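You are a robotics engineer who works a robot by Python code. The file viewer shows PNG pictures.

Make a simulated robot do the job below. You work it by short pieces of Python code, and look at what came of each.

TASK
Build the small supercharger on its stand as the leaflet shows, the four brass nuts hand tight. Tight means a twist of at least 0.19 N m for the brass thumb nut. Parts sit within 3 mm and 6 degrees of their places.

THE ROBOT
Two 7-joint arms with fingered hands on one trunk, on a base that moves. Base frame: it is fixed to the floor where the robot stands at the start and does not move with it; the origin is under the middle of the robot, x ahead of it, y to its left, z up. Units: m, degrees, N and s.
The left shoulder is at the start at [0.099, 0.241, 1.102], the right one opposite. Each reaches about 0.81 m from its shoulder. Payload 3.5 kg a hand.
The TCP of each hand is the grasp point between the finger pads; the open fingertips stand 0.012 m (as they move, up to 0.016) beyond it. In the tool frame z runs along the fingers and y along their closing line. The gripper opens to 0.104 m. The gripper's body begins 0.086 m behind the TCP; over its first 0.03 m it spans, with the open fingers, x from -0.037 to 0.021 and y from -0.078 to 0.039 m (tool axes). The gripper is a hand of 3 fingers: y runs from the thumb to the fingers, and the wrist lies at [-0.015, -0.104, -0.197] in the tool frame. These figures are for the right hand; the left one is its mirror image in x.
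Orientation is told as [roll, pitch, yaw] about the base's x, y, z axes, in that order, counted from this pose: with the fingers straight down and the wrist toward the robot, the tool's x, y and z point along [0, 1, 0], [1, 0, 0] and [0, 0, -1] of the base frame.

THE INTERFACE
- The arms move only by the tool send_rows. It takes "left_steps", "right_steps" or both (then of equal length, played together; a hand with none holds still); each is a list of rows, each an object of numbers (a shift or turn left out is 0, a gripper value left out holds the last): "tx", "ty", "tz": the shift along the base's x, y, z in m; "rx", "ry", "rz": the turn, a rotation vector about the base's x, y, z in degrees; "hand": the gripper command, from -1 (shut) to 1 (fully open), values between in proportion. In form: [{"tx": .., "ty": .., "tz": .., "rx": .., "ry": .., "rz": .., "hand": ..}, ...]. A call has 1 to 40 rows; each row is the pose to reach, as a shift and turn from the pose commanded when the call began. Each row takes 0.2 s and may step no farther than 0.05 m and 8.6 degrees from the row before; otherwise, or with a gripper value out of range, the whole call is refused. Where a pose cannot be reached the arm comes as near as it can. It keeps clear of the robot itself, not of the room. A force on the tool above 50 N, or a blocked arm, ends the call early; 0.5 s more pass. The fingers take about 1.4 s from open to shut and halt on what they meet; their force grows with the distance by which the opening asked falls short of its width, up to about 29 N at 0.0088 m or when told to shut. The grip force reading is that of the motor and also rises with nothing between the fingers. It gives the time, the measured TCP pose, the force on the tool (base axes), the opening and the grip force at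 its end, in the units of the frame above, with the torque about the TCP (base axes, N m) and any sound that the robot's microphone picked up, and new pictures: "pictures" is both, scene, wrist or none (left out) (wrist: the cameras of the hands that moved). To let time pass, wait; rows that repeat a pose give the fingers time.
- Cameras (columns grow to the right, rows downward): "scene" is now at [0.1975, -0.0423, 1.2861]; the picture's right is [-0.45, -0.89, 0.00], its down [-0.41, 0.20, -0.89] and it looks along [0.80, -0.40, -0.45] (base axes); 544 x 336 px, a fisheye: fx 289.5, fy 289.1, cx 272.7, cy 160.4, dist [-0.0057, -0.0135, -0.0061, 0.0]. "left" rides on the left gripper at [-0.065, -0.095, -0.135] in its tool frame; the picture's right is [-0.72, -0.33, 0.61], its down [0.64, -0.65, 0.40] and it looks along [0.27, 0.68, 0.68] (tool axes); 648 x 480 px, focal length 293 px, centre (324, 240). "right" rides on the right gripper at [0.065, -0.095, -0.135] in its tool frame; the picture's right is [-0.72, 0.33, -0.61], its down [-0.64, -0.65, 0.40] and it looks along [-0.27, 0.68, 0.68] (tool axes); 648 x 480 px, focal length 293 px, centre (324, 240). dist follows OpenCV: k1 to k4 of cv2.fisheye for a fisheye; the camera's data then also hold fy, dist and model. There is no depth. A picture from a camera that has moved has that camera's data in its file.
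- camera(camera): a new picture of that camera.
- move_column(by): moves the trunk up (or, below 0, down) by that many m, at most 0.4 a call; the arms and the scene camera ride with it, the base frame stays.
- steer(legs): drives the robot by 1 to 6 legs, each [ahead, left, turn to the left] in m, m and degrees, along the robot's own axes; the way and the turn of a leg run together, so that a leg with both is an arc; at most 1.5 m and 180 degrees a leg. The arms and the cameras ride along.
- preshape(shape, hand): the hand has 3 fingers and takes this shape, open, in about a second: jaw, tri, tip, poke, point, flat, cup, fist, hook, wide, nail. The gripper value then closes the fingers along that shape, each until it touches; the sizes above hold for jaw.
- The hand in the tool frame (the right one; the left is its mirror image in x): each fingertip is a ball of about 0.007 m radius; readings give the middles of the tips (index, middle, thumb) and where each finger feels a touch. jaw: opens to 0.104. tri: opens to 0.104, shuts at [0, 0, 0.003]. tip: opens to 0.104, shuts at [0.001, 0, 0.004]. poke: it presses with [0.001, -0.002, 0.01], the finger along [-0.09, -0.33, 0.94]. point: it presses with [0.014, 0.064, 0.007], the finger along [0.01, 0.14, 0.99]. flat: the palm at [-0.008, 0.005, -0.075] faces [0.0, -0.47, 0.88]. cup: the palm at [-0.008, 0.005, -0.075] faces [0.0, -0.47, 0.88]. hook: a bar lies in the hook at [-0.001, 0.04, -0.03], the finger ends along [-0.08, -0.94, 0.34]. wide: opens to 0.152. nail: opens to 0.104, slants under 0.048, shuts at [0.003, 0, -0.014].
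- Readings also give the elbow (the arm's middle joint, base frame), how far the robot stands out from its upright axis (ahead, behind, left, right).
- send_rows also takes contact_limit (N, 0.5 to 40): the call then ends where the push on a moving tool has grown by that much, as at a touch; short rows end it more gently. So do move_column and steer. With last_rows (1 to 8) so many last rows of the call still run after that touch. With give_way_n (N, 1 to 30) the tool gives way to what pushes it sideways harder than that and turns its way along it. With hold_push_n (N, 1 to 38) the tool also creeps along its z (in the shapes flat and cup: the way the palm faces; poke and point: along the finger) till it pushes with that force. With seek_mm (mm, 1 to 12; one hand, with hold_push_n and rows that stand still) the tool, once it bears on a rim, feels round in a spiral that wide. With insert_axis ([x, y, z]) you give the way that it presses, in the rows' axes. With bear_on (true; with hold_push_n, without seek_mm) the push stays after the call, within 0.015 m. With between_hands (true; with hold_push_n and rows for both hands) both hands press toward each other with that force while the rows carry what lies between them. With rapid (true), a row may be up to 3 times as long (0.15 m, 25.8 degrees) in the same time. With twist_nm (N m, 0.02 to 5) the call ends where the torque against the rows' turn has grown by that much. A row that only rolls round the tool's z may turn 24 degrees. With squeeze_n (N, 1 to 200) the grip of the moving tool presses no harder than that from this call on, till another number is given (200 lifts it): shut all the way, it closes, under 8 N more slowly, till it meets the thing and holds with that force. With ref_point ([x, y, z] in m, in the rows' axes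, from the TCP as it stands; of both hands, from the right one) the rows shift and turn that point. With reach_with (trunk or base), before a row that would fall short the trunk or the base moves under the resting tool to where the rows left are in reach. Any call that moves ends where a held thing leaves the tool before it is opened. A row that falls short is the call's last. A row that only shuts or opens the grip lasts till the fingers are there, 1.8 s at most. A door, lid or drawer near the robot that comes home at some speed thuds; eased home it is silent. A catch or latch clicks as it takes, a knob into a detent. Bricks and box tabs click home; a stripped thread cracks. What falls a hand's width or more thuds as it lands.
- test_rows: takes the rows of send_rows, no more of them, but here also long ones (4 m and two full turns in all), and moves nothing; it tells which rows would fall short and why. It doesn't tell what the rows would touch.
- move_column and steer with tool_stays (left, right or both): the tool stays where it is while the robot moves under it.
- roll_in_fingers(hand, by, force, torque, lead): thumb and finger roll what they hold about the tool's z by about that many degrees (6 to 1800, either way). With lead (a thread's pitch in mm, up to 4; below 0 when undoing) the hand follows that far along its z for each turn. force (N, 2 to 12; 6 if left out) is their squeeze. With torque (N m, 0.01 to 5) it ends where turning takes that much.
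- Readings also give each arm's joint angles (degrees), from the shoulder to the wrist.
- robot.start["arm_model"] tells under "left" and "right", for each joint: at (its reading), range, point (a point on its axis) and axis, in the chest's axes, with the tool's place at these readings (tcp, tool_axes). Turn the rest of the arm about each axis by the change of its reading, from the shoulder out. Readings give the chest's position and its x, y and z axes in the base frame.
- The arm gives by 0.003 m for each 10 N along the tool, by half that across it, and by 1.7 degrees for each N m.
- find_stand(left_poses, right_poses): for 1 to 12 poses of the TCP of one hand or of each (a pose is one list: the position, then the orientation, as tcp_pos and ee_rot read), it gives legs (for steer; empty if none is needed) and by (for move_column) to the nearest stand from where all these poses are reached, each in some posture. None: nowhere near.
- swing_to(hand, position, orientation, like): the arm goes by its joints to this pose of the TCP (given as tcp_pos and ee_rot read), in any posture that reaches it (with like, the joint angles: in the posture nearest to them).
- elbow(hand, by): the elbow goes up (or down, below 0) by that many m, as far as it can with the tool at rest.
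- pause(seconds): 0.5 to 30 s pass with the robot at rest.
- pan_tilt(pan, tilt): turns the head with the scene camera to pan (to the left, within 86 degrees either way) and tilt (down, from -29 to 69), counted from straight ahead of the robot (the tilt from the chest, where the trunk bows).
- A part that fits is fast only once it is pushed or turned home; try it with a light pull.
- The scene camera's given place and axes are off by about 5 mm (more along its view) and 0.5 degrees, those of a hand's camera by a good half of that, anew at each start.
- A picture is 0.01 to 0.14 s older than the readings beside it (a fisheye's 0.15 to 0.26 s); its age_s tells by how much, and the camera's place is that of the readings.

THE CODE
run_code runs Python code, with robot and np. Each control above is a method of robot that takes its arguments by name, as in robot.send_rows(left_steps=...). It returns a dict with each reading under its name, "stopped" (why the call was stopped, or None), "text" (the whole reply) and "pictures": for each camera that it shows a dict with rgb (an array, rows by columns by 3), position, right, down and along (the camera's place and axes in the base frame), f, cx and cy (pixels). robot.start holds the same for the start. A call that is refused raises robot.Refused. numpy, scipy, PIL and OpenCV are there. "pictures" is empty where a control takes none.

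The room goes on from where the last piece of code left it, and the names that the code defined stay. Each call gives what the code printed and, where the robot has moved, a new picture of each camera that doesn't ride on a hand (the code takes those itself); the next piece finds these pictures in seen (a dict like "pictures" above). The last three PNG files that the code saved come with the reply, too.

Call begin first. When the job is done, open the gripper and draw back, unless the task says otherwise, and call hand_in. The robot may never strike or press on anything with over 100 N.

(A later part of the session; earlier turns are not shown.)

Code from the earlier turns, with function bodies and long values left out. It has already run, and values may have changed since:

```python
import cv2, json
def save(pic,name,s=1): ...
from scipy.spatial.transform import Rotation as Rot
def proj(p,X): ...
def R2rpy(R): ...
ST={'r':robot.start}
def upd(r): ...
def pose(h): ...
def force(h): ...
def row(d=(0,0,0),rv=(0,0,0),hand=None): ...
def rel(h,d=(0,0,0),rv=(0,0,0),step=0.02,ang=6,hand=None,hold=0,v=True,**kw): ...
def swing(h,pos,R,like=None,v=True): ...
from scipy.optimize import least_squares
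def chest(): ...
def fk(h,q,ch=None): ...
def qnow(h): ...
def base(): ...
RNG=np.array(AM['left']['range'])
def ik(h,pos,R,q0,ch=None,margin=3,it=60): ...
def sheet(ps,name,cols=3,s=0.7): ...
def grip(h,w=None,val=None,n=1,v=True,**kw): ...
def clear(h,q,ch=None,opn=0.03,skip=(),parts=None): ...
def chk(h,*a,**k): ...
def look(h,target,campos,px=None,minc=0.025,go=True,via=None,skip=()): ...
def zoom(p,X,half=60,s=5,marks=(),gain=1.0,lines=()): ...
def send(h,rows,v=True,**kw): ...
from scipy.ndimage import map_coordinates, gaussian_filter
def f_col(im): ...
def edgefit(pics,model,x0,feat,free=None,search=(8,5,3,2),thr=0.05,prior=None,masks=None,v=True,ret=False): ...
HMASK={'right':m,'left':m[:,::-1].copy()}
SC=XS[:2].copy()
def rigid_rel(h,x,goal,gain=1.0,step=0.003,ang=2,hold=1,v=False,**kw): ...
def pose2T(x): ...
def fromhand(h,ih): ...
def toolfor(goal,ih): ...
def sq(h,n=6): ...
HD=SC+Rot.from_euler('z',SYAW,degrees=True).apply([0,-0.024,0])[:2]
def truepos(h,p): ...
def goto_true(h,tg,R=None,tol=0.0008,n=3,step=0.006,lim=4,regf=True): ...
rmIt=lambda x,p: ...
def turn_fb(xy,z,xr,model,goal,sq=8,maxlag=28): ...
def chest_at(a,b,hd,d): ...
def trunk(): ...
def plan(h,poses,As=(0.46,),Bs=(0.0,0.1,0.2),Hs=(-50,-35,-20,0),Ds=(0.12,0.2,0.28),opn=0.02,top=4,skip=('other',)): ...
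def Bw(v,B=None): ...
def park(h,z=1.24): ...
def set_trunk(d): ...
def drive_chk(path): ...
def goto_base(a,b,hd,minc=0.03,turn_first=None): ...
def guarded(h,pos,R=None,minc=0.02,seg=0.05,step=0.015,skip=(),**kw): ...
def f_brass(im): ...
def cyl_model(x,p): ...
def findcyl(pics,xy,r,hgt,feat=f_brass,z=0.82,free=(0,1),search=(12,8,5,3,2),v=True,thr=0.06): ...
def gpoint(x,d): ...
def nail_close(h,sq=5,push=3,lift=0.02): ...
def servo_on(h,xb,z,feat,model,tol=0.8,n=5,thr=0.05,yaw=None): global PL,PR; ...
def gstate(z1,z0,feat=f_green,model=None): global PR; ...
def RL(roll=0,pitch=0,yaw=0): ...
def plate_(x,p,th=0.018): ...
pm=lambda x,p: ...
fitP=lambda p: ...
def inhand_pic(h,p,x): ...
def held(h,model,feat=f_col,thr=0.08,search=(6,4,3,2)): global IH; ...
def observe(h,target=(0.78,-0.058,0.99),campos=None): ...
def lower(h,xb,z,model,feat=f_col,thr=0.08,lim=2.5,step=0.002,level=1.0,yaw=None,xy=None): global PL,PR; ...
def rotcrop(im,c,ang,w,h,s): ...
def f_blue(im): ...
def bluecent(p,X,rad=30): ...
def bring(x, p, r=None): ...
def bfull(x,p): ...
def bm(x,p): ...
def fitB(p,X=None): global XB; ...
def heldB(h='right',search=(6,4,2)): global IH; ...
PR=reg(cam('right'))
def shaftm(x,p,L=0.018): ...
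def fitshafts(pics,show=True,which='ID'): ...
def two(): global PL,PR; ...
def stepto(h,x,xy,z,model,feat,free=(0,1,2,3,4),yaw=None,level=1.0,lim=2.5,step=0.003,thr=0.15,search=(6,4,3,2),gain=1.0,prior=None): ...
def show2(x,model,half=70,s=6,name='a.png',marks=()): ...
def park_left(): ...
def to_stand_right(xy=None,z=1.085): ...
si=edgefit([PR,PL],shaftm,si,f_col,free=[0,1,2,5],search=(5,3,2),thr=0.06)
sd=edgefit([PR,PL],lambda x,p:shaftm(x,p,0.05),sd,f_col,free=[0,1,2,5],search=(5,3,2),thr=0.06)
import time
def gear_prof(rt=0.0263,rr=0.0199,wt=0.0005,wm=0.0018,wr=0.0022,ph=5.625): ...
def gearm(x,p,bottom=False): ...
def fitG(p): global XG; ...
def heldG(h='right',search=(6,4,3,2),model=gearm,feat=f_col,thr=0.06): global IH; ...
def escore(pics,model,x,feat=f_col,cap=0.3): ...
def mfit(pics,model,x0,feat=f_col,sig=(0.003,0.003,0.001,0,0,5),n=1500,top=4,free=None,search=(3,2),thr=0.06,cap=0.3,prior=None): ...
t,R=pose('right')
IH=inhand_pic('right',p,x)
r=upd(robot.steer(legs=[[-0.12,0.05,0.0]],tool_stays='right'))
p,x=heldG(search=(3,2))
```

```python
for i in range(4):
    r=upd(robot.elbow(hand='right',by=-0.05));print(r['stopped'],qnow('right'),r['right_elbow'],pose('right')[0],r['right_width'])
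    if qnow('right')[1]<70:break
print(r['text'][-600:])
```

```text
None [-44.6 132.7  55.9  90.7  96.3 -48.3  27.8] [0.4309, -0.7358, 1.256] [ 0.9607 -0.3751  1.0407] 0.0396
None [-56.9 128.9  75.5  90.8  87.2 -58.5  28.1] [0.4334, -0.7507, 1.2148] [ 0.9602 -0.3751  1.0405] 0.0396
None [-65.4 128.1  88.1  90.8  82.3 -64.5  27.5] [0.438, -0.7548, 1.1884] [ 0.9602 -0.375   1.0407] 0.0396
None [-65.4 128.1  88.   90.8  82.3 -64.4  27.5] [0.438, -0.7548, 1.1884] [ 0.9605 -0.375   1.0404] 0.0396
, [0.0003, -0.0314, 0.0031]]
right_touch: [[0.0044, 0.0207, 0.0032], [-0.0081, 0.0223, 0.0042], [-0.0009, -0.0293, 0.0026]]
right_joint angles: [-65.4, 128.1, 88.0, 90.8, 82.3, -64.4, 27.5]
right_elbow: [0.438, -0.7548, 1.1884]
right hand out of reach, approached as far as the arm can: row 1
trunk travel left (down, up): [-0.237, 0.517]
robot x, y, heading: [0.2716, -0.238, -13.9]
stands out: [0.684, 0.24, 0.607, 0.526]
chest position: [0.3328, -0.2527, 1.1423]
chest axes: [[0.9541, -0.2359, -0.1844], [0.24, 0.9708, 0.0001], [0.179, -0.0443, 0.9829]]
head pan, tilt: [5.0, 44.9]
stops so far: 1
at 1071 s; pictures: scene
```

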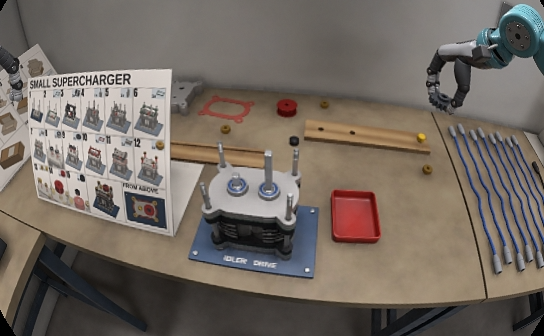

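```python
print(RNG)
q0=qnow('right');t,R=pose('right')
q1,e=ik('right',t,R,[75,45,-55,90,50,-80,30]);print(q1,e)
for s in np.linspace(0,1,9):
    q=q0+s*(q1-q0);p_,R_,pts,ax=fk('right',q,chest());print(q.round(),p_.round(3),R2rpy(R_).round(),pts[3].round(2),clear('right',q,skip=('other',))[0])
# null-space walk
def nullwalk(h,q,sgn,n=200):
    t,R,_,_=fk(h,q,chest());out=[q.copy()];prev=None
    for i in range(n):
        p,Rq,pts,axs=fk(h,q,chest());J=np.r_[np.cross(axs,p-pts).T,0.2*axs.T];nv=np.linalg.svd(J)[2][-1]
        if prev is None: nv*=sgn*np.sign(nv[0])
        elif nv@prev<0: nv=-nv
        prev=nv;q2=q+nv*4
        if (q2<RNG[:,0]+1).any() or (q2>RNG[:,1]-1).any():break
        q,e=ik(h,t,R,q2,margin=0.5);out.append(q.copy())
    return out
for q in nullwalk('right',q0,1)[::6]: print(q.round(),fk('right',q,chest())[2][3].round(2))
```

```text
[[ -66.  170.]
 [ -23.  147.]
 [-147.  147.]
 [   2.  144.]
 [-164.  164.]
 [-115.  115.]
 [-172.  172.]]
[ 85.6228  44.9151 -48.0777  90.9137  63.6658 -85.3351  20.8187] 2.0067300724260716e-05
[-65. 128.  88.  91.  82. -64.  28.] [ 0.961 -0.374  1.04 ] [ 0. -1. 18.] [ 0.64 -0.59  1.19] (0.168, 'monitor', 'palm')
[-47. 118.  71.  91.  80. -67.  27.] [ 0.95  -0.515  1.086] [-8. -4.  5.] [ 0.58 -0.63  1.22] (0.195, 'monitor', 'palm')
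[-28. 107.  54.  91.  78. -70.  26.] [ 0.907 -0.632  1.102] [-9. -5. -8.] [ 0.53 -0.66  1.22] (0.297, 'monitor', 'palm')
[ -9.  97.  37.  91.  75. -72.  25.] [ 0.861 -0.702  1.077] [ -5.  -4. -18.] [ 0.48 -0.68  1.18] (0.319, 'table', 'palm')
[ 10.  87.  20.  91.  73. -75.  24.] [ 0.841 -0.714  1.024] [  2.  -0. -21.] [ 0.47 -0.68  1.13] (0.266, 'table', 'palm')
[ 29.  76.   3.  91.  71. -77.  23.] [ 0.858 -0.67   0.976] [  8.   3. -17.] [ 0.49 -0.67  1.08] (0.216, 'table', 'palm')
[ 48.  66. -14.  91.  68. -80.  22.] [ 0.899 -0.584  0.961] [12.  4. -8.] [ 0.54 -0.65  1.05] (0.199, 'table', 'palm')
[ 67.  55. -31.  91.  66. -83.  22.] [ 0.939 -0.478  0.986] [10.  2.  5.] [ 0.61 -0.61  1.06] (0.176, 'table', 'up')
[ 86.  45. -48.  91.  64. -85.  21.] [ 0.96  -0.375  1.04 ] [ 0. -1. 18.] [ 0.66 -0.57  1.1 ] (0.168, 'monitor', 'palm')
[-65. 128.  88.  91.  82. -64.  28.] [ 0.64 -0.59  1.19]
[-53. 130.  70.  91.  90. -56.  28.] [ 0.63 -0.58  1.22]
[-42. 133.  53.  91.  98. -47.  27.] [ 0.63 -0.57  1.26]
[-34. 140.  38.  91. 109. -38.  24.] [ 0.62 -0.55  1.3 ]
at 1071 s; pictures: none, as the robot has not moved
```

```python
set_trunk(0.12)
goto_base(0.28,0.02,0)
q0=qnow('right');t,R=pose('right');print(q0,t)
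q1,e=ik('right',t,R,[75,45,-55,90,50,-80,30]);print(q1,e)
for s in np.linspace(0,1,5):
    q=q0+s*(q1-q0);p_,R_,pts,ax=fk('right',q,chest());print(q.round(),p_.round(3),R2rpy(R_).round(),pts[3].round(2),clear('right',q,skip=('other',))[0])
qm=(q0+q1)/2;pm_,Rm_,_,_=fk('right',qm,chest())
r=swing('right',pm_,Rm_,like=qm)
p,x=heldG(search=(3,2))
```

```text
trunk 0.12 None
base [0.2797 0.0161 0.1   ] (0.119, 'monitor', 'palm', 'right')
[-48.8 137.9  52.2  83.1 102.9 -45.   22.4] [ 0.9011 -0.2455  1.1229]
[ 83.7408  41.613  -50.503   83.2413  63.0716 -82.4913  17.4835] 1.5104299167975208e-05
[-49. 138.  52.  83. 103. -45.  22.] [ 0.902 -0.246  1.122] [ 0. -1. 15.] [ 0.55 -0.41  1.35] (0.054, 'chest', 'cam')
[-16. 114.  27.  83.  93. -54.  21.] [ 0.819 -0.528  1.189] [ -4.  -7. -13.] [ 0.42 -0.49  1.34] (0.228, 'chest', 'cam')
[ 17.  90.   1.  83.  83. -64.  20.] [ 0.752 -0.592  1.092] [  7.  -1. -24.] [ 0.37 -0.52  1.23] (0.302, 'chest', 'cam')
[ 51.  66. -25.  83.  73. -73.  19.] [ 0.825 -0.453  1.031] [14.  4. -9.] [ 0.46 -0.49  1.14] (0.201, 'chest', 'cam')
[ 84.  42. -51.  83.  63. -82.  17.] [ 0.901 -0.245  1.123] [ 0. -1. 15.] [ 0.58 -0.41  1.19] (0.053, 'chest', 'cam')
r [ 0.7531 -0.5926  1.0911] [  7.1  -0.7 -23.8] F [-0.4 -0.1 -0.3] M [ 0.03 -0.02 -0.01] w 0.0403 gf 11.9 q [ 22  86   2  83  79 -69  19] 
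held [-0.0019 -0.0062 -0.0019] [  6.5   1.3 -22.8] 0.26 90 0.0403 11.9 [[0.0046, 0.0209, 0.0033], [-0.0101, 0.0218, 0.0044], [-0.0011, -0.0295, 0.0034]]
at 1079 s; pictures: scene
```

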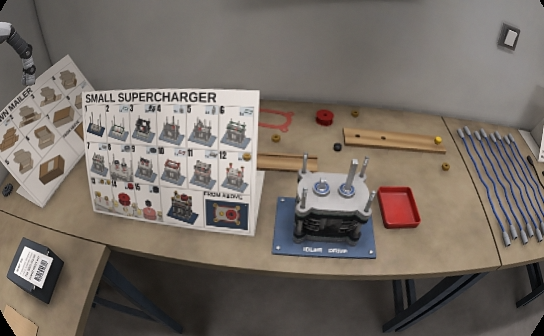

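```python
tg=np.array([0.84,-0.33,1.10]);Rt=RL(0,-1,0)
q1,e=ik('right',tg,Rt,[75,50,-50,100,55,-85,35]);print(q1,e)
r=swing('right',tg,Rt,like=q1)
p,x=heldG(search=(3,2))
goal=np.r_[sd[:2],1.062,0,0,2.9]
pos,R=toolfor(goal,IH);print(pos,R2rpy(R))
guarded('right',pos+[0,0,0.02],R,minc=0.01,step=0.012)
p,x=heldG(search=(3,2))
PL=look('left',(0.78,-0.07,1.0),(0.655,0.07,1.13))
sheet([p,PL],'a.png',2,1.2)
```

```text
[ 74.9177  58.5839 -45.4013 100.8885  61.4346 -85.2512  31.9976] 0.00012024491952353575
r [ 0.8403 -0.3296  1.1005] [ 0.2 -1.1 -0. ] F [-0.  -0.2 -1.3] M [-0.03  0.01  0.03] w 0.0399 gf 11.9 q [ 74  58 -44 101  61 -86  32] 
held [-0.0028 -0.0062 -0.0001] [0.1 0.6 1. ] 0.25 96 0.0399 11.9 [[0.0047, 0.0201, 0.0038], [-0.0093, 0.0222, 0.0037], [-0.0019, -0.0293, 0.0028]]
[ 0.7869 -0.0787  1.0621] [ 0.0885 -1.6685  1.9302]
r [ 0.7872 -0.0802  1.0815] [-0.2 -1.7  1.7] F [ 1.1 -0.7 -1.1] M [ 0.03 -0.01  0.02] w 0.0398 gf 12.4 q [  80   28  -60  115   46 -105   66] 
   clear [(0.043, 'shaft', 'thumb'), (0.073, 'studs', 'thumb')]
held [-0.0029 -0.0062 -0.0002] [-0.3 -0.1  2.6] 0.24 91 0.0398 12.4 [[0.005, 0.0201, 0.0044], [-0.0096, 0.0215, 0.0034], [-0.0015, -0.0292, 0.003]]
look [0.8054 0.0376 1.0585] [ 19. -16. -55.] (0.049, 'studs', 'fing') [ 68.1  27.2 -57.9 116.3  37.7 -71.8  16.3]
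at 1092 s; pictures: scene, a.png
```

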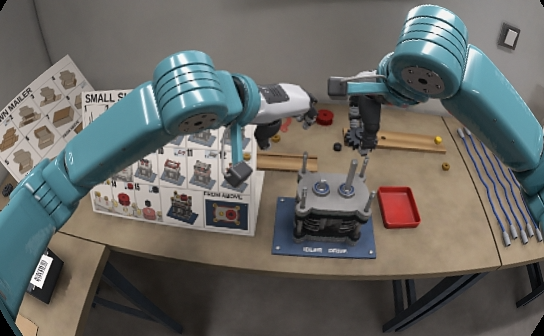

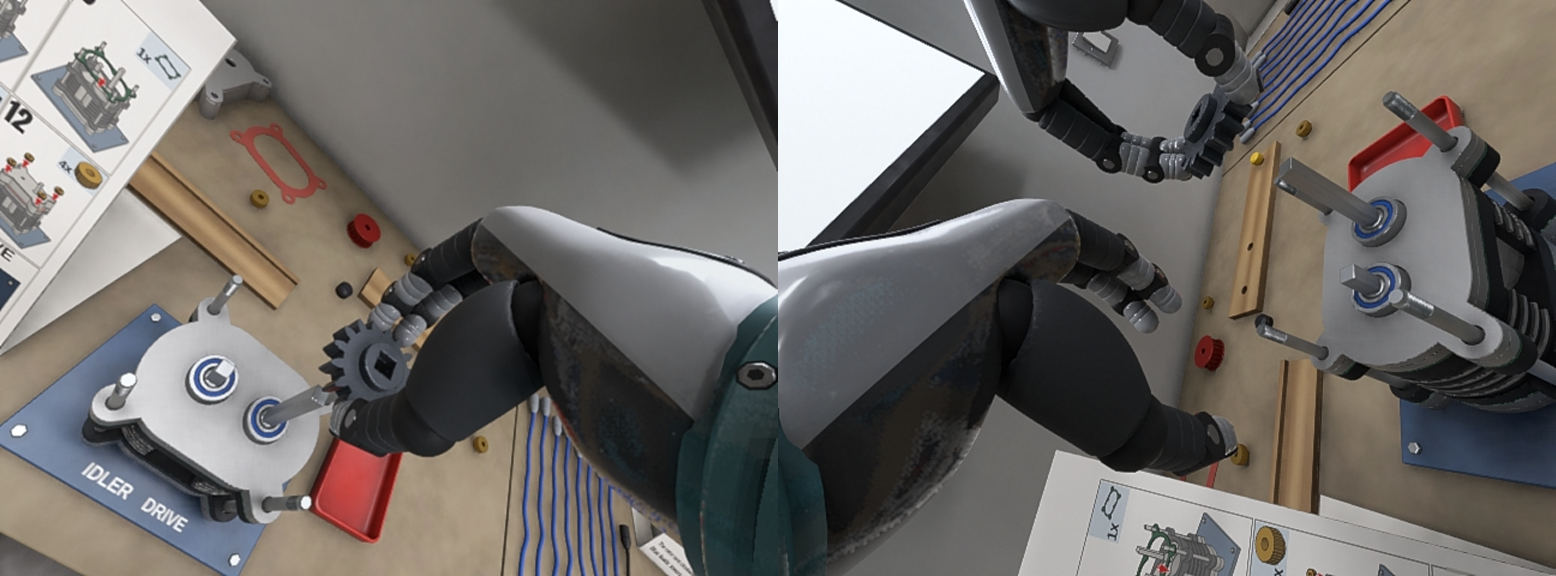

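```python
class Solid:
    def __init__(s,prisms,ds=0.0018,extra=()):
        s.P=[];H=[];s.V=[];s.res=1e-4
        for pr in prisms:
            polys,z0,z1=pr[:3];opt=pr[3] if len(pr)>3 else 'tb'
            polys=[np.array(q,float)[:,:2] for q in polys];polys=[q[:-1] if np.allclose(q[0],q[-1]) else q for q in polys]
            lo=polys[0].min(0)-0.001;n=((polys[0].max(0)+0.001-lo)/s.res).astype(int);M=np.zeros((n[1],n[0]),np.uint8)
            for k,q in enumerate(polys): cv2.fillPoly(M,[np.round((q-lo)/s.res).astype(np.int32)],1 if k==0 else 0)
            s.P.append((lo,M,z0,z1))
            for q in polys:
                nx=np.roll(q,-1,0);pv=np.roll(q,1,0)
                for a,b in zip(q,nx):
                    m=max(1,int(round(np.linalg.norm(b-a)/ds)));L=np.linspace(a,b,m+1)
                    for z,k in ((z0,'b'),(z1,'t')):
                        if k in opt: H+= [[np.r_[u,z],np.r_[v,z]] for u,v in zip(L[:-1],L[1:])]
                s.V.append((q,q-pv,nx-q,np.linspace(z0,z1,max(2,int(round((z1-z0)/ds))+1))))
        for l in extra: H+=[[u,v] for u,v in zip(l[:-1],l[1:])]
        s.H=np.array(H)
    def inside(s,X):
        o=np.zeros(X.shape[:-1],bool)
        for lo,M,z0,z1 in s.P:
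            ij=np.round((X[...,:2]-lo)/s.res).astype(int);ok=(X[...,2]>z0)&(X[...,2]<z1)&(ij>=0).all(-1)&(ij[...,0]<M.shape[1])&(ij[...,1]<M.shape[0])
            o[ok]|=M[ij[ok][:,1],ij[ok][:,0]]>0
        return o
    def segs(s,x,p,reach=0.08):
        o,R=pose2T(x);c=R.T@(p['position']-o);S=[s.H];cr=lambda a,b:a[:,0]*b[:,1]-a[:,1]*b[:,0]
        for q,e0,e1,zs in s.V:
            v=c[:2]-q;k=np.sign(cr(e0,v))!=np.sign(cr(e1,v))
            if k.any() and zs[-1]-zs[0]>0.0025: S.append(np.array([[np.r_[u,a],np.r_[u,b]] for u in q[k] for a,b in zip(zs[:-1],zs[1:])]))
        S=np.concatenate(S);m=S.mean(1);d=c-m;d/=np.linalg.norm(d,axis=1)[:,None]
        t=np.arange(0.0012,reach,0.0006);X=m[:,None]+t[None,:,None]*d[:,None]
        return S[s.inside(X).sum(1)<2]
    def __call__(s,x,p):
        o,R=pose2T(x);return list(o+s.segs(x,p)@R.T)
def featimg(p,feat):
    key='_f'+feat.__name__
    if key not in p:
        f=feat(np.asarray(p['rgb']));p[key]=gaussian_filter(f,(0.6,0.6,0)[:f.ndim])
    return p[key]
def sfit(pics,sol,x0,free=range(6),search=(4,3,2),thr=0.06,feat=f_col,v=True,occ=None,prior=None,ret=False):
    x=np.array(x0,float)[:6].copy();free=list(free)
    for s in search:
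        obs=[];o,R=pose2T(x)
        for p in pics:
            f=featimg(p,feat);S=sol.segs(x,p);m=S.mean(1);U=proj(p,o+S@R.T);c=U.mean(1);t=U[:,1]-U[:,0];ln=np.linalg.norm(t,axis=1);t/=ln[:,None]+1e-9;n=np.c_[t[:,1],-t[:,0]]
            d=np.arange(-s-1,s+1.01,0.25);G=c[:,None]+d[None,:,None]*n[:,None];dd=d[4:-4];ff=f if f.ndim==3 else f[...,None]
            pr=np.stack([map_coordinates(ff[...,k],[G[...,1],G[...,0]],order=1,mode='nearest') for k in range(ff.shape[2])],-1);g=pr[:,8:]-pr[:,:-8]
            mm=g.mean(-1,keepdims=True);g=np.sqrt(mm[...,0]**2+4*((g-mm)**2).sum(-1))
            i=(g*np.exp(-0.5*(dd/(s*0.8))**2)).argmax(1);ar=np.arange(len(c))
            w=np.clip(g-0.6*g[ar,i][:,None],0,None)*(abs(dd[None]-dd[i][:,None])<1.6);off=(w*dd).sum(1)/(w.sum(1)+1e-9)
            ok=(g[ar,i]>thr)&(c[:,0]>3)&(c[:,0]<f.shape[1]-3)&(c[:,1]>3)&(c[:,1]<f.shape[0]-3)&(abs(dd[i])<s)&(ln>0.5)
            mk=HMASK.get(p.get('name'))
            if mk is not None and occ!='none': ok&=mk[np.clip(c[:,1].astype(int),0,f.shape[0]-1),np.clip(c[:,0].astype(int),0,f.shape[1]-1)]==0
            obs.append((m[ok],(c+off[:,None]*n)[ok],n[ok],np.sqrt(np.minimum(ln[ok],3)/2)))
        def res(y):
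            xx=x.copy();xx[free]=y;o,R=pose2T(xx)
            r=np.concatenate([((proj(p,o+m@R.T)-tg)*n).sum(1) for p,(m,tg,n,w) in zip(pics,obs)]);W=np.concatenate([o_[3] for o_ in obs])
            k=max(0.4,s/4);r=W*np.sign(r)*k*np.sqrt(np.log1p((r/k)**2))
            return r if prior is None else np.r_[r,((xx-np.array(x0,float)[:6])/np.array(prior,float))[free]]
        so=least_squares(res,x[free],x_scale=[0.001 if i<3 else 1 for i in free],max_nfev=25);x[free]=so.x
    med=float(np.median(abs(so.fun)));N=[len(o_[0]) for o_ in obs]
    if v:print('sfit',x,N,round(med,2))
    return (x,med,N) if ret else x
def sscore(pics,sol,X,feat=f_col,cap=0.3):
    X=np.atleast_2d(X);tot=np.zeros(len(X));Rs=Rot.from_euler('xyz',X[:,3:6],degrees=True).as_matrix()
    for p in pics:
        f=featimg(p,feat);ff=f if f.ndim==3 else f[...,None];S=sol.segs(X[0],p)
        U=proj(p,X[:,None,None,:3]+np.einsum('nij,skj->nski',Rs,S));c=U.mean(2);t=U[:,:,1]-U[:,:,0];t/=np.linalg.norm(t,axis=-1)[...,None]+1e-9;n=np.stack([t[...,1],-t[...,0]],-1)
        A,B=c+n,c-n
        g=np.stack([map_coordinates(ff[...,k],[A[...,1],A[...,0]],order=1,mode='nearest')-map_coordinates(ff[...,k],[B[...,1],B[...,0]],order=1,mode='nearest') for k in range(ff.shape[2])],-1)
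        m=g.mean(-1,keepdims=True);tot+=np.minimum(np.sqrt(m[...,0]**2+4*((g-m)**2).sum(-1)),cap).mean(1)
    return tot/len(pics)
def msfit(pics,sol,x0,sig=(0.002,0.002,0.001,0,0,3),n=600,top=3,feat=f_col,v=True,ret=False,**kw):
    rng=np.random.default_rng(0);X=np.tile(np.array(x0,float)[:6],(n,1));X[1:]+=rng.normal(size=(n-1,6))*sig
    sc=sscore(pics,sol,X,feat);c=[]
    for i in list(np.argsort(-sc)[:top])+[0]:
        x,med,N=sfit(pics,sol,X[i],feat=feat,v=False,ret=True,**{'search':(3,2,1.5),**kw});c.append((sscore(pics,sol,x,feat)[0],x,med,N))
    b=max(c,key=lambda b:b[0])
    if v:print('msfit',b[1],'score',round(b[0],3),round(b[2],2),b[3])
    return (b[1],b[2],b[3]) if ret else b[1]
def cpoly(r,n=40): t=np.linspace(0,2*np.pi,n,endpoint=False);return np.c_[r*np.cos(t),r*np.sin(t)]
def spoly(h): return sq(h,1)[:4,:2]
GEAR=Solid([([gear_prof(0.0262,0.0201,wm=0.0023,wr=0.0027,ph=5.5),spoly(0.00505)],-0.011,0),([cpoly(0.012),spoly(0.00505)],0,0.006,'t')])
t0=time.time()
two();x=fromhand('right',IH)
xr=msfit([PR],GEAR,x);xl=msfit([PL],GEAR,x,free=[0,1,5]);x=msfit([PR,PL],GEAR,x);print(time.time()-t0)
show2(x,GEAR,50,8)
```

```text
msfit [ 0.7823 -0.0824  1.0814 -0.1626 -0.6422  2.5732] score 0.187 0.32 [288]
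msfit [ 0.7822 -0.0819  1.0807 -0.3235 -0.1064  2.5769] score 0.213 0.33 [260]
msfit [ 0.783  -0.0828  1.0805 -0.633  -0.9488  2.6394] score 0.2 0.32 [290, 268]
11.233575105667114
at 1092 s; pictures: a.png
```

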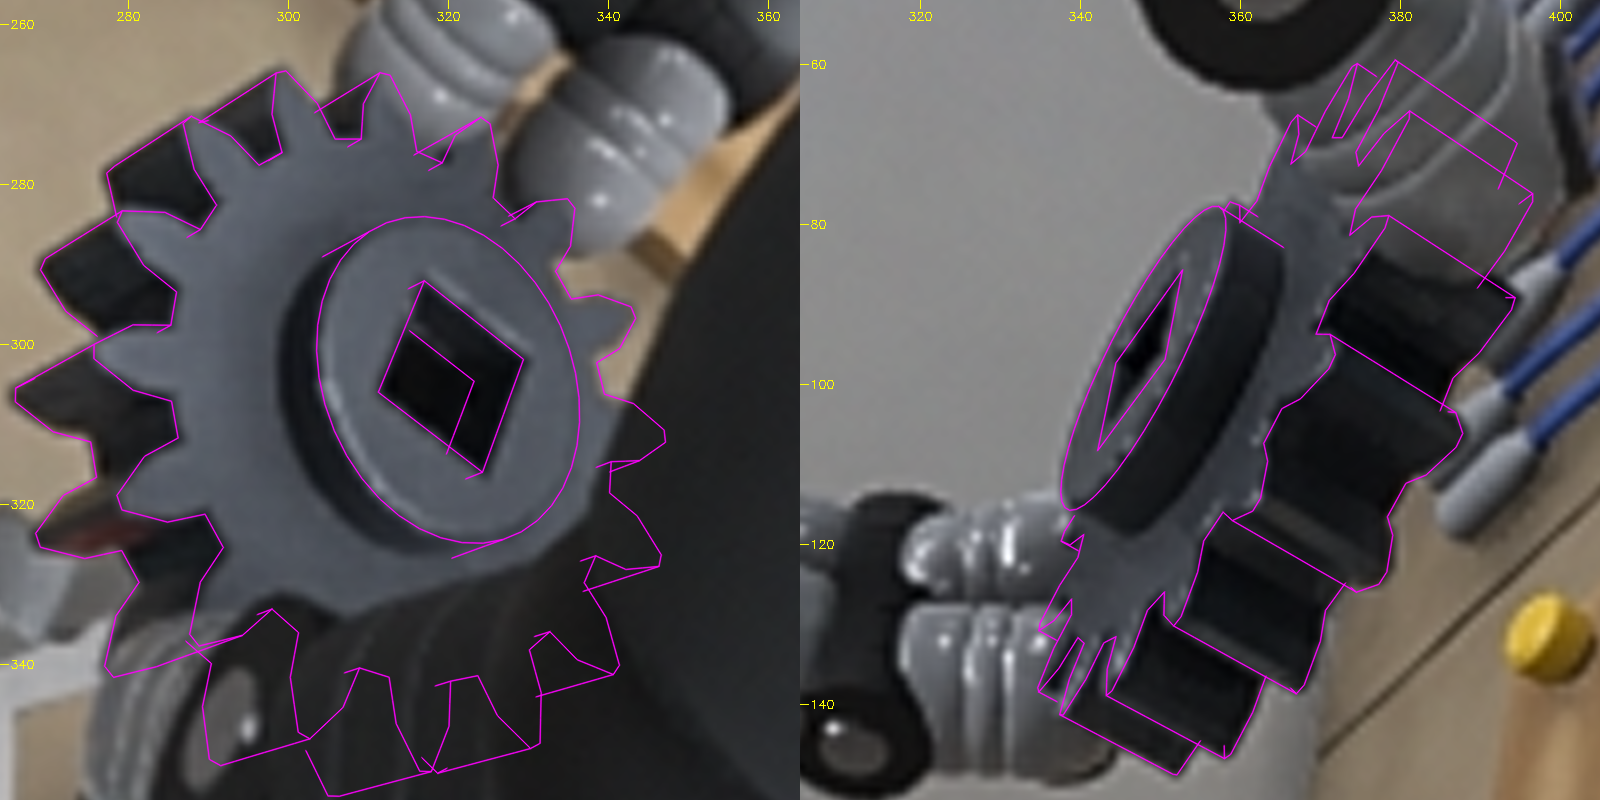

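```python
SHAFTD=Solid([([spoly(0.0045)],-0.072,0,'t')]);SHAFTI=Solid([([spoly(0.0045)],-0.022,0,'t')])
def stepS(h,x,xy,z,sol,yaw=None,level=1.0,lim=2.5,step=0.003,free=range(6),gain=1.0,multi=False,**kw):
    g=np.r_[x[:2]+(np.array(xy[:2])-x[:2])*gain,z,x[3]*(1-level),x[4]*(1-level),x[5] if yaw is None else yaw]
    z0=pose(h)[0][2];r=rigid_rel(h,x,g,step=step,**({'contact_limit':lim} if lim else {}));dz=pose(h)[0][2]-z0
    if r['stopped']: g[2]=x[2]+dz
    if multi or r['stopped']: x,med,nn=msfit(two(),sol,g,sig=(0.0015,0.0015,0.0015,1,1,2),free=free,v=False,ret=True,top=2,**kw)
    else: x,med,nn=sfit(two(),sol,g,free=free,v=False,ret=True,search=(4,3,2,1.5),**kw)
    print(((x[:2]-np.array(xy[:2]))*1000).round(1),x[2].round(4),x[3:6].round(1),round(med,2),nn,'F',force(h).round(1),ST['r'][h+'_width'],ST['r'][h+'_finger_force'])
    return x,(not r['stopped']) and abs(x[2]-z)<0.003
sd6=sfit([PR,PL],SHAFTD,sd[:6],free=[0,1,5],search=(3,2,1.5))
x,ok=stepS('right',x,sd6[:2],1.052,GEAR,yaw=sd6[5],step=0.008,multi=True)
x,ok=stepS('right',x,sd6[:2],1.043,GEAR,yaw=sd6[5])
s2=sfit([PR,PL],SHAFTD,sd6,free=[0,1,5],search=(3,2,1.5))
sheet([zoom(p,x[:3]-[0,0,0.01],70,6,lines=GEAR(x,p)+SHAFTD(s2,p)) for p in (PR,PL)],'a.png',2,1)
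```

```text
sfit [ 0.781  -0.0817  1.0273  0.      0.     -0.8042] [100, 100] 0.21
[-1.2  0.1] 1.0521 [ 1.  -0.1 -0.2] 0.32 [285, 279] F [ 0.   0.9 -1.8] 0.0401 12.0
[ 0.6 -1. ] 1.0419 [-0.4 -0.3 -0.8] 0.34 [282, 277] F [-0.1 -0.1 -2.2] 0.0401 11.8
sfit [ 0.7808 -0.0815  1.0273  0.      0.     -1.2294] [72, 89] 0.26
at 1095 s; pictures: scene, a.png
```

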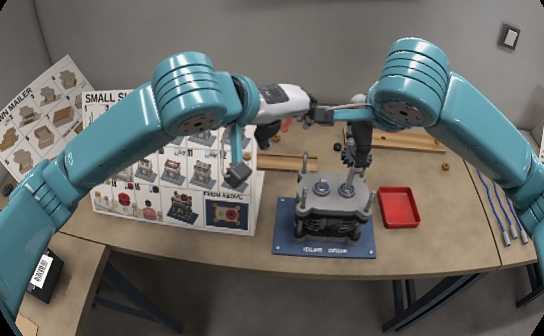

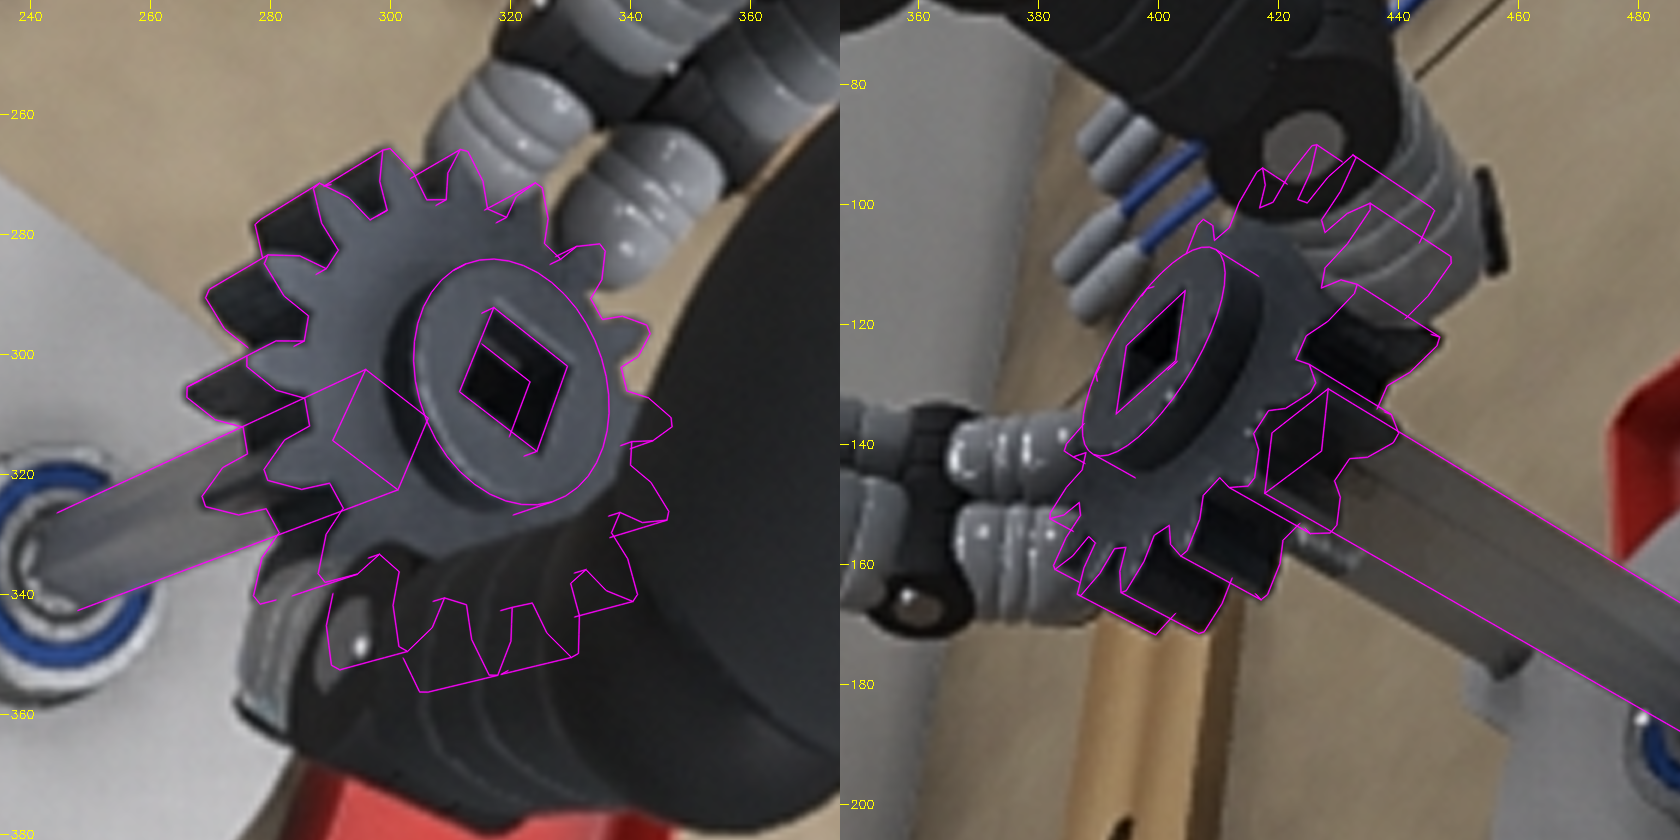

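```python
def enter(h,x,xy,zabove,zin,sol,yaw,tol=0.45,tries=8,lim=2.0,**kw):
    for k in range(tries):
        for i in range(6):
            e=np.abs(x[:2]-xy[:2]).max()*1000
            if e<tol and x[2]<zabove+0.0012:break
            x,ok=stepS(h,x,xy,zabove,sol,yaw=yaw,level=0.5,gain=0.7,step=0.002,lim=lim,**kw)
        print(' try',k)
        x,ok=stepS(h,x,xy,zin,sol,yaw=yaw,level=0.0,gain=0.0,step=0.001,lim=lim,**kw)
        if x[2]<zin+0.0015:return x,True
        if np.abs(x[3:5]).max()>6:return x,False
    return x,False
tg=(sd6[:2]+s2[:2])/2
x,ok=enter('right',x,tg,1.0398,1.034,GEAR,-1.0,tries=2)
print(ok);show2(x,GEAR,70,6)
```

```text
[0.3 0. ] 1.0399 [ 0.2  0.4 -1.1] 0.34 [284, 280] F [-0.3 -0.8 -1.4] 0.0401 12.2
 try 0
[-0.   0.3] 1.0352 [ 0.4  0.3 -0.9] 0.33 [277, 285] F [-0.4 -0.3 -1.5] 0.0401 11.7
True
at 1098 s; pictures: scene, a.png
```

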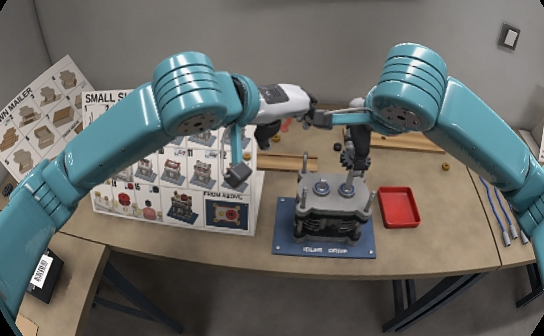

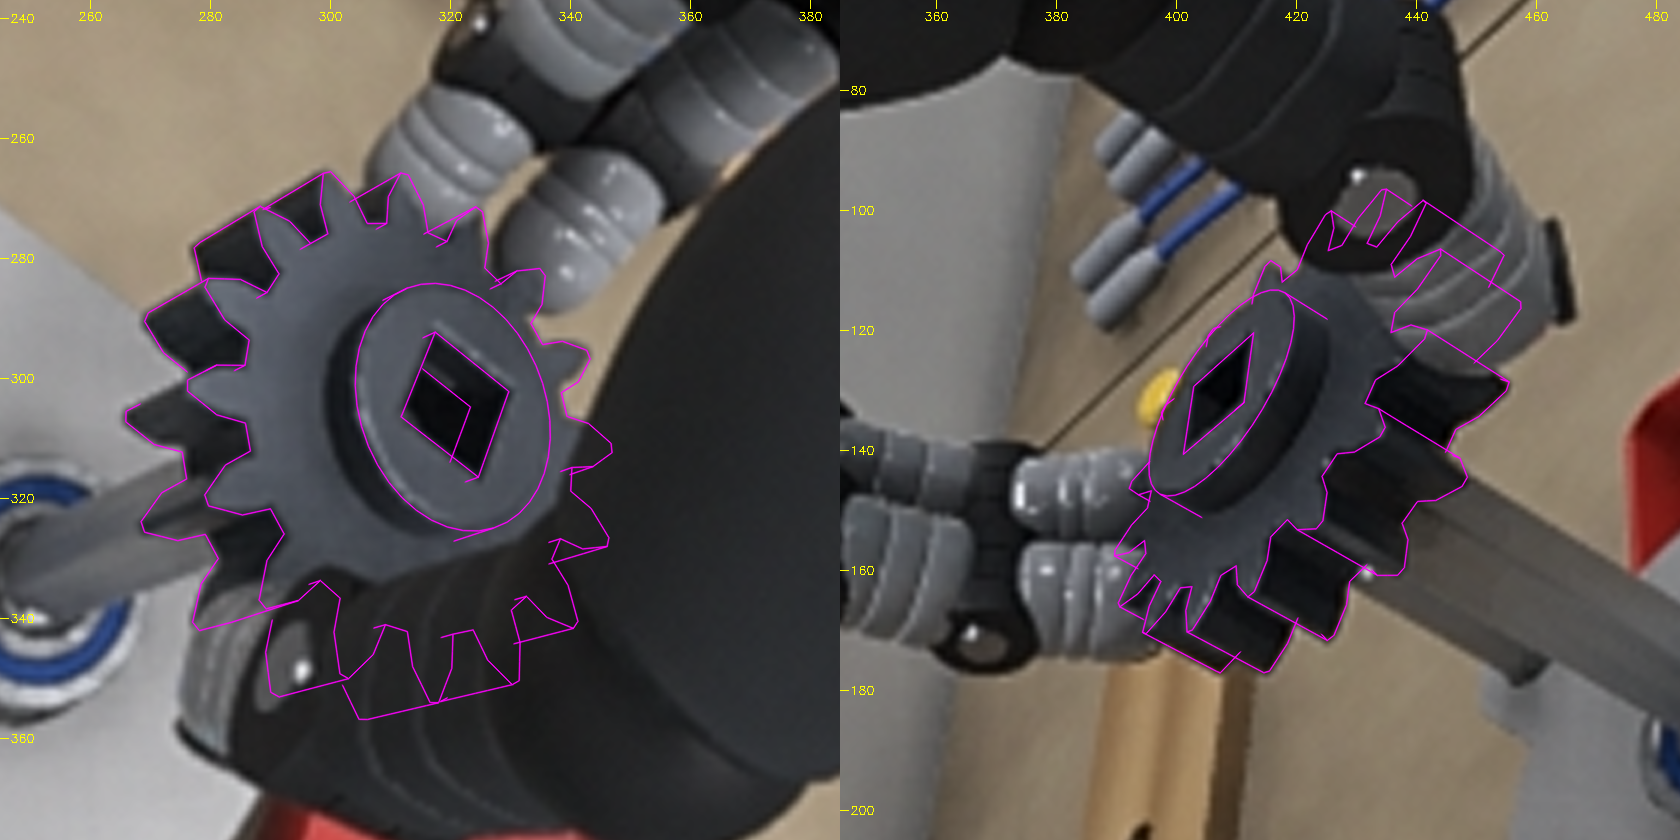

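```python
def slideS(h,x,zend,sol,dz=0.008,lim=3,txy=None,free=range(6),tilt=4,**kw):
    P=lambda:(PR if h=='right' else PL)
    t0=truepos(h,P())[:2] if txy is None else np.array(txy)
    for i in range(20):
        if x[2]<zend+0.0008:return x,True
        z=max(zend,x[2]-dz);d=np.r_[(t0-truepos(h,P())[:2])*0.7,z-x[2]]
        r=rel(h,d,step=0.002,hold=1,v=False,contact_limit=lim);g=x.copy();g[2]=z
        x,med,nn=sfit(two(),sol,g,free=free,v=False,ret=True,search=(4,3,2,1.5),**kw)
        print(x[:3].round(4),x[3:6].round(1),round(med,2),nn,((truepos(h,P())[:2]-t0)*1000).round(1),'F',force(h).round(1),ST['r'][h+'_width'],ST['r'][h+'_finger_force'])
        if r['stopped'] or abs(x[2]-z)>0.003 or np.abs(x[3:5]).max()>tilt:return x,False
    return x,False
t,R=pose('right')
w=chk('right',t-[0,0,0.07],R,0.026,('shaft','studs'));print(w)
if w[0][0]>0.012:
    x,ok=slideS('right',x,0.968,GEAR)
print(ok);show2(x,GEAR,70,6)
```

```text
((0.045, 'other', 'cam'), 0.0, array([ 69.,  29., -69., 114.,  33., -96.,  73.]))
[ 0.7808 -0.0818  1.027 ] [ 0.3  0.1 -0.9] 0.31 [279, 293] [ 0.1 -0.6] F [-0.1 -0.  -1.3] 0.0401 12.2
[ 0.7811 -0.0808  1.0178] [-0.4 -0.3 -1.4] 0.34 [278, 299] [-0.1  0. ] F [ 0.3 -0.6 -0.5] 0.0401 11.6
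[ 0.78   -0.0802  1.0097] [-0.5 -0.  -1.1] 0.34 [267, 301] [-0.8  0.9] F [-0.2 -0.6 -1. ] 0.04 11.6
[ 0.7808 -0.0816  1.0013] [ 0.4 -0.  -1. ] 0.34 [246, 312] [-0.3 -0.3] F [ 0.1  0.  -2. ] 0.04 12.5
[ 0.781  -0.0814  0.9944] [ 0.1  0.1 -2. ] 0.35 [255, 310] [ 0.3 -0.5] F [-1.   0.1  0.5] 0.0392 12.3
[ 0.7815 -0.0809  0.985 ] [-0.1  0.4 -1.5] 0.35 [253, 305] [0.7 0.1] F [ 0.3 -0.6 -0.6] 0.0399 11.7
[ 0.7813 -0.0806  0.9785] [-0.1  0.4 -1.4] 0.33 [247, 317] [0.3 0.3] F [-0.2 -1.5 -0.9] 0.0399 12.0
[ 0.7807 -0.0813  0.9702] [-0.1  0.4 -1.7] 0.33 [255, 318] [-0.1 -0.2] F [ 0.3 -0.3 -1.1] 0.0399 12.3
[ 0.7815 -0.0808  0.9675] [-0.3  0.4 -1.5] 0.33 [252, 321] [0.2 0.3] F [-0.8 -0.7 -0.7] 0.0399 11.6
True
at 1110 s; pictures: scene, a.png
```

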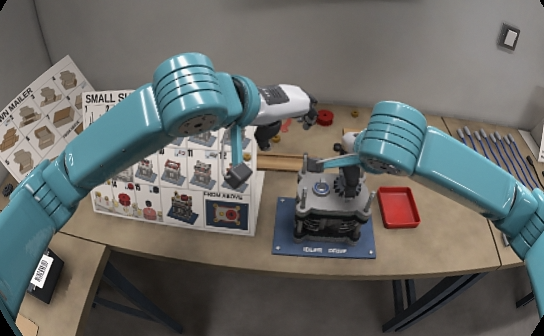

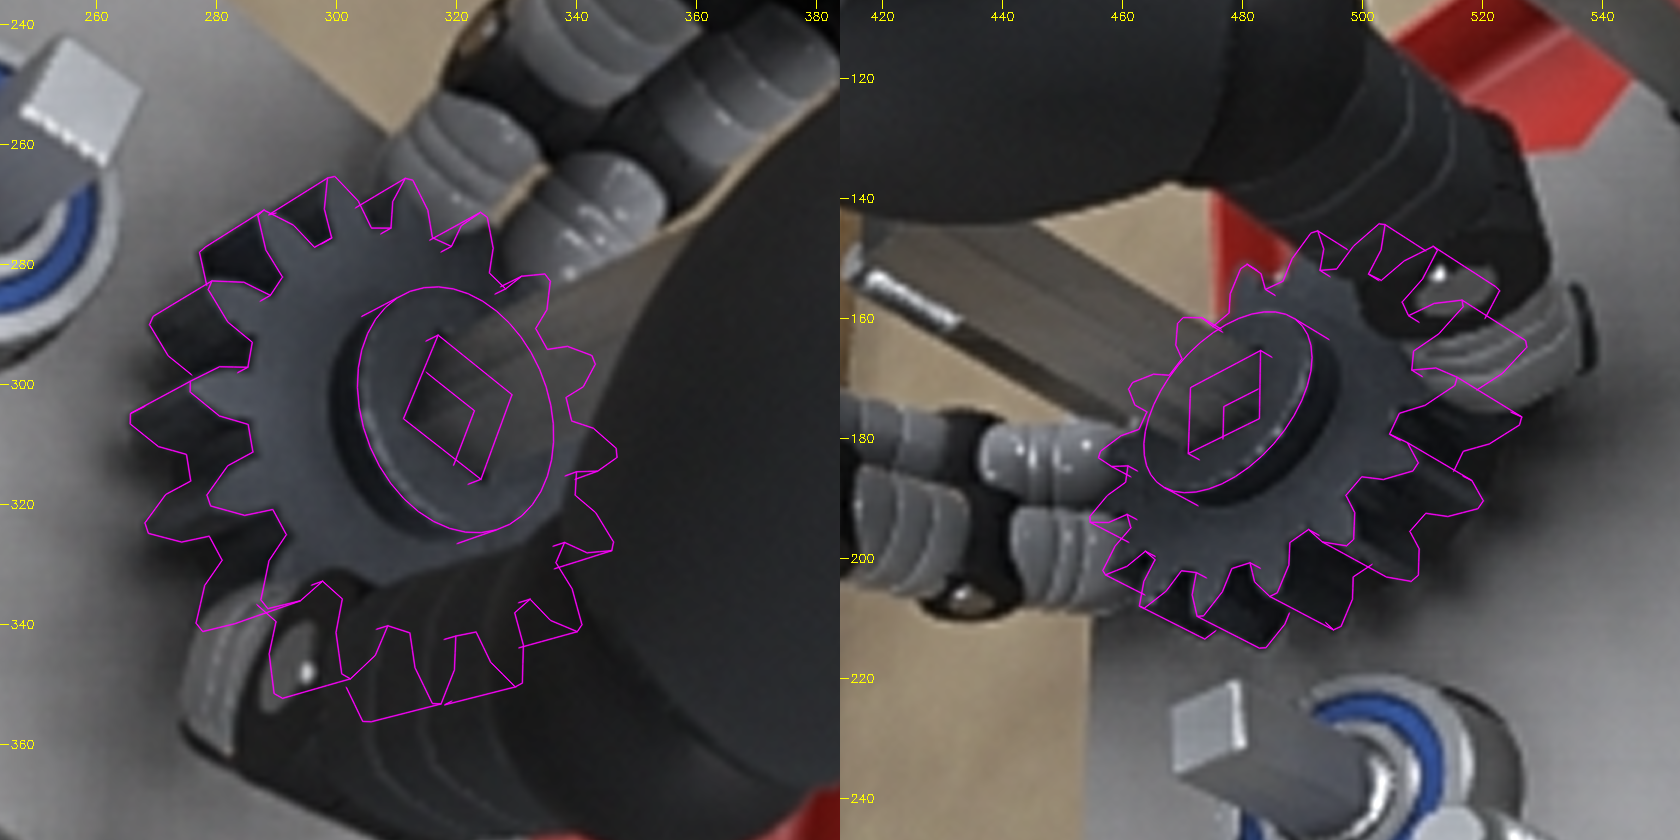

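```python
r=rel('right',(0,-0.0004,-0.0032),(0,0,0.9),step=0.001,hold=2,contact_limit=2.5)
r=grip('right',0.060,n=2)
r=rel('right',(0,0,0.10),step=0.01,hold=1,contact_limit=5,v=False)
guarded('right',(0.80,-0.12,1.075),RL(0,0,0))
two()
XGD=msfit([PR,PL],GEAR,np.r_[HD[:2],0.965,0,0,-0.6],sig=(0.001,0.001,0.001,0,0,3))
sd6=sfit([PR,PL],Solid([([spoly(0.0045)],-0.055,0,'t')]),sd6,free=[0,1,5],search=(3,2,1.5))
si6=sfit([PR,PL],SHAFTI,si[:6],free=[0,1,2,5],search=(3,2,1.5))
sheet([zoom(p,np.r_[SC,0.975],100,4,lines=GEAR(XGD,p)+SHAFTI(si6,p)+SHAFTD(sd6,p)) for p in (PR,PL)],'a.png',2,1)
```

```text
r [ 0.7839 -0.0785  0.978 ] [-0.4 -0.5 -1.9] F [-0.4 -0.1  6.6] M [-0.03  0.14  0.03] w 0.0277 gf 12.3 q [ 70  29 -68 114  35 -97  72] STOP stopped in row 3 (right hand): the force on the tool changed by as much as was asked; the commanded pose now lies on the row's line, as far along as the tool got
   > right_touch: [[0.0082, 0.0103, 0.0105], [-0.0113, 0.0134, 0.0111], [0.0036, -0.0184, 0.0078]] | right joints allow a turn about the tool's z of: [50.0, -200.0] | stops so far: 1 | stopped in row 3 (right hand): the force on the tool changed by as much as was asked; the commanded pose now lies on the row's line, as far along as the tool got
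w 0.0592 gf 0.0 tips [[0.0062, 0.0376, 0.0041], [-0.0116, 0.0369, 0.0044], [-0.0004, -0.0381, 0.0031]] {}
r [ 0.8016 -0.121   1.0762] [-0.1 -0.1 -0.3] F [ 0.8 -1.1 -0.4] M [0.01 0.   0.01] w 0.0592 gf 0.1 q [  81   35  -60  113   50 -100   64] 
   clear [(0.051, 'shaft', 'thumb'), (0.059, 'studs', 'fing')]
msfit [ 0.7809 -0.0818  0.9666 -0.1256 -0.1738  3.1873] score 0.227 0.26 [362, 338]
sfit [ 0.7807 -0.0816  1.0273  0.      0.      3.6581] [78, 82] 0.28
sfit [ 0.7808 -0.0334  0.9768  0.      0.      3.3696] [42, 44] 0.28
at 1120 s; pictures: scene, a.png
```

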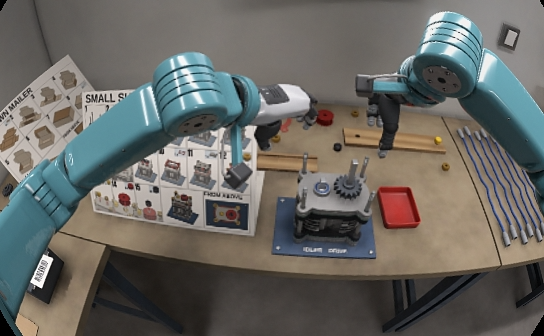

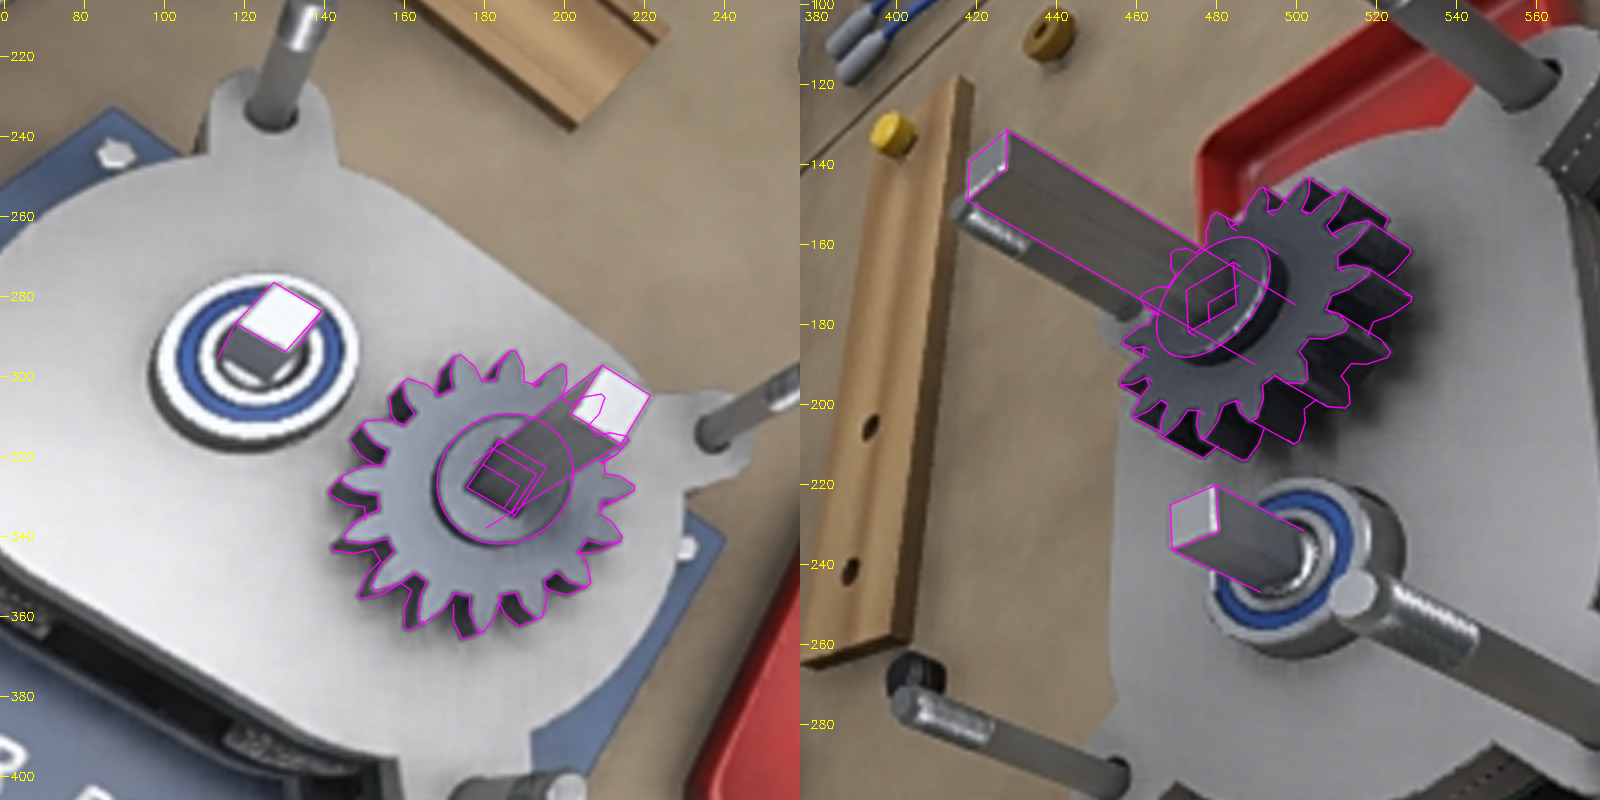

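```python
SHAFTD=Solid([([spoly(0.0045)],-0.052,0,'t')])
r=grip('right',0.032,n=2)
guarded('right',(0.781,-0.0795,1.07),RL(0,-1,2),minc=0.005)
r=rel('right',(0,0,-0.07),step=0.01,hold=1,contact_limit=4,v=False)
goto_true('right',(0.781,-0.0797,0.983),RL(0,-1,2),lim=3)
r=rel('right',(0,0,-0.007),step=0.001,hold=1,contact_limit=1.5)
r=send('right',[row()]*3,hold_push_n=1.5)
def gstate(show=True):
    global XGD,sd6
    two();XGD=sfit([PR,PL],GEAR,XGD,free=[0,1,2,5],search=(4,3,2,1.5));sd6=sfit([PR,PL],SHAFTD,sd6,free=[0,1,5],search=(3,2,1.5))
    if show:sheet([zoom(p,np.r_[HD[:2],0.985],100,4,lines=GEAR(XGD,p)+SHAFTD(sd6,p)) for p in (PR,PL)],'a.png',2,1)
gstate()
```

```text
w 0.031 gf 0.1 tips [[0.0058, 0.0221, 0.0039], [-0.0111, 0.0228, 0.0035], [0.0002, -0.0232, 0.0035]] {}
r [ 0.7805 -0.0796  1.0691] [-0.2 -0.8  2.4] F [ 0.3 -0.7  0.3] M [ 0.    0.   -0.02] w 0.0318 gf 0.0 q [  82   30  -63  116   48 -102   68] 
   clear [(0.033, 'shaft', 'thumb'), (0.056, 'other', 'palm')]
  goto err [ 0.3 -1.1  0.5] 2
r [ 0.7797 -0.0809  0.978 ] [-0.2 -1.   1.7] F [-0.1 -0.3  5. ] M [-0.   -0.16  0.  ] w 0.0322 gf 0.0 q [ 72  32 -70 116  36 -93  71] 
   > right_touch: [-, [-0.0079, 0.0209, 0.0117], -] | right joints allow a turn about the tool's z of: [60.0, -200.0] | stops so far: 1
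r [ 0.7795 -0.0808  0.9783] [-0.3 -0.8  1.7] F [0.1 0.6 2.5] M [-0.   -0.09 -0.02] w 0.0326 gf 0.0 q [ 72  32 -70 116  37 -94  71] 
   > right_mean force: [0.86, -0.13, 3.27] | right joints allow a turn about the tool's z of: [60.0, -200.0] | stops so far: 1
sfit [ 0.7809 -0.0817  0.9667 -0.1256 -0.1738  2.9721] [275, 323] 0.31
sfit [ 0.7806 -0.0814  1.0273  0.      0.      1.4405] [45, 78] 0.32
at 1132 s; pictures: scene, a.png
```

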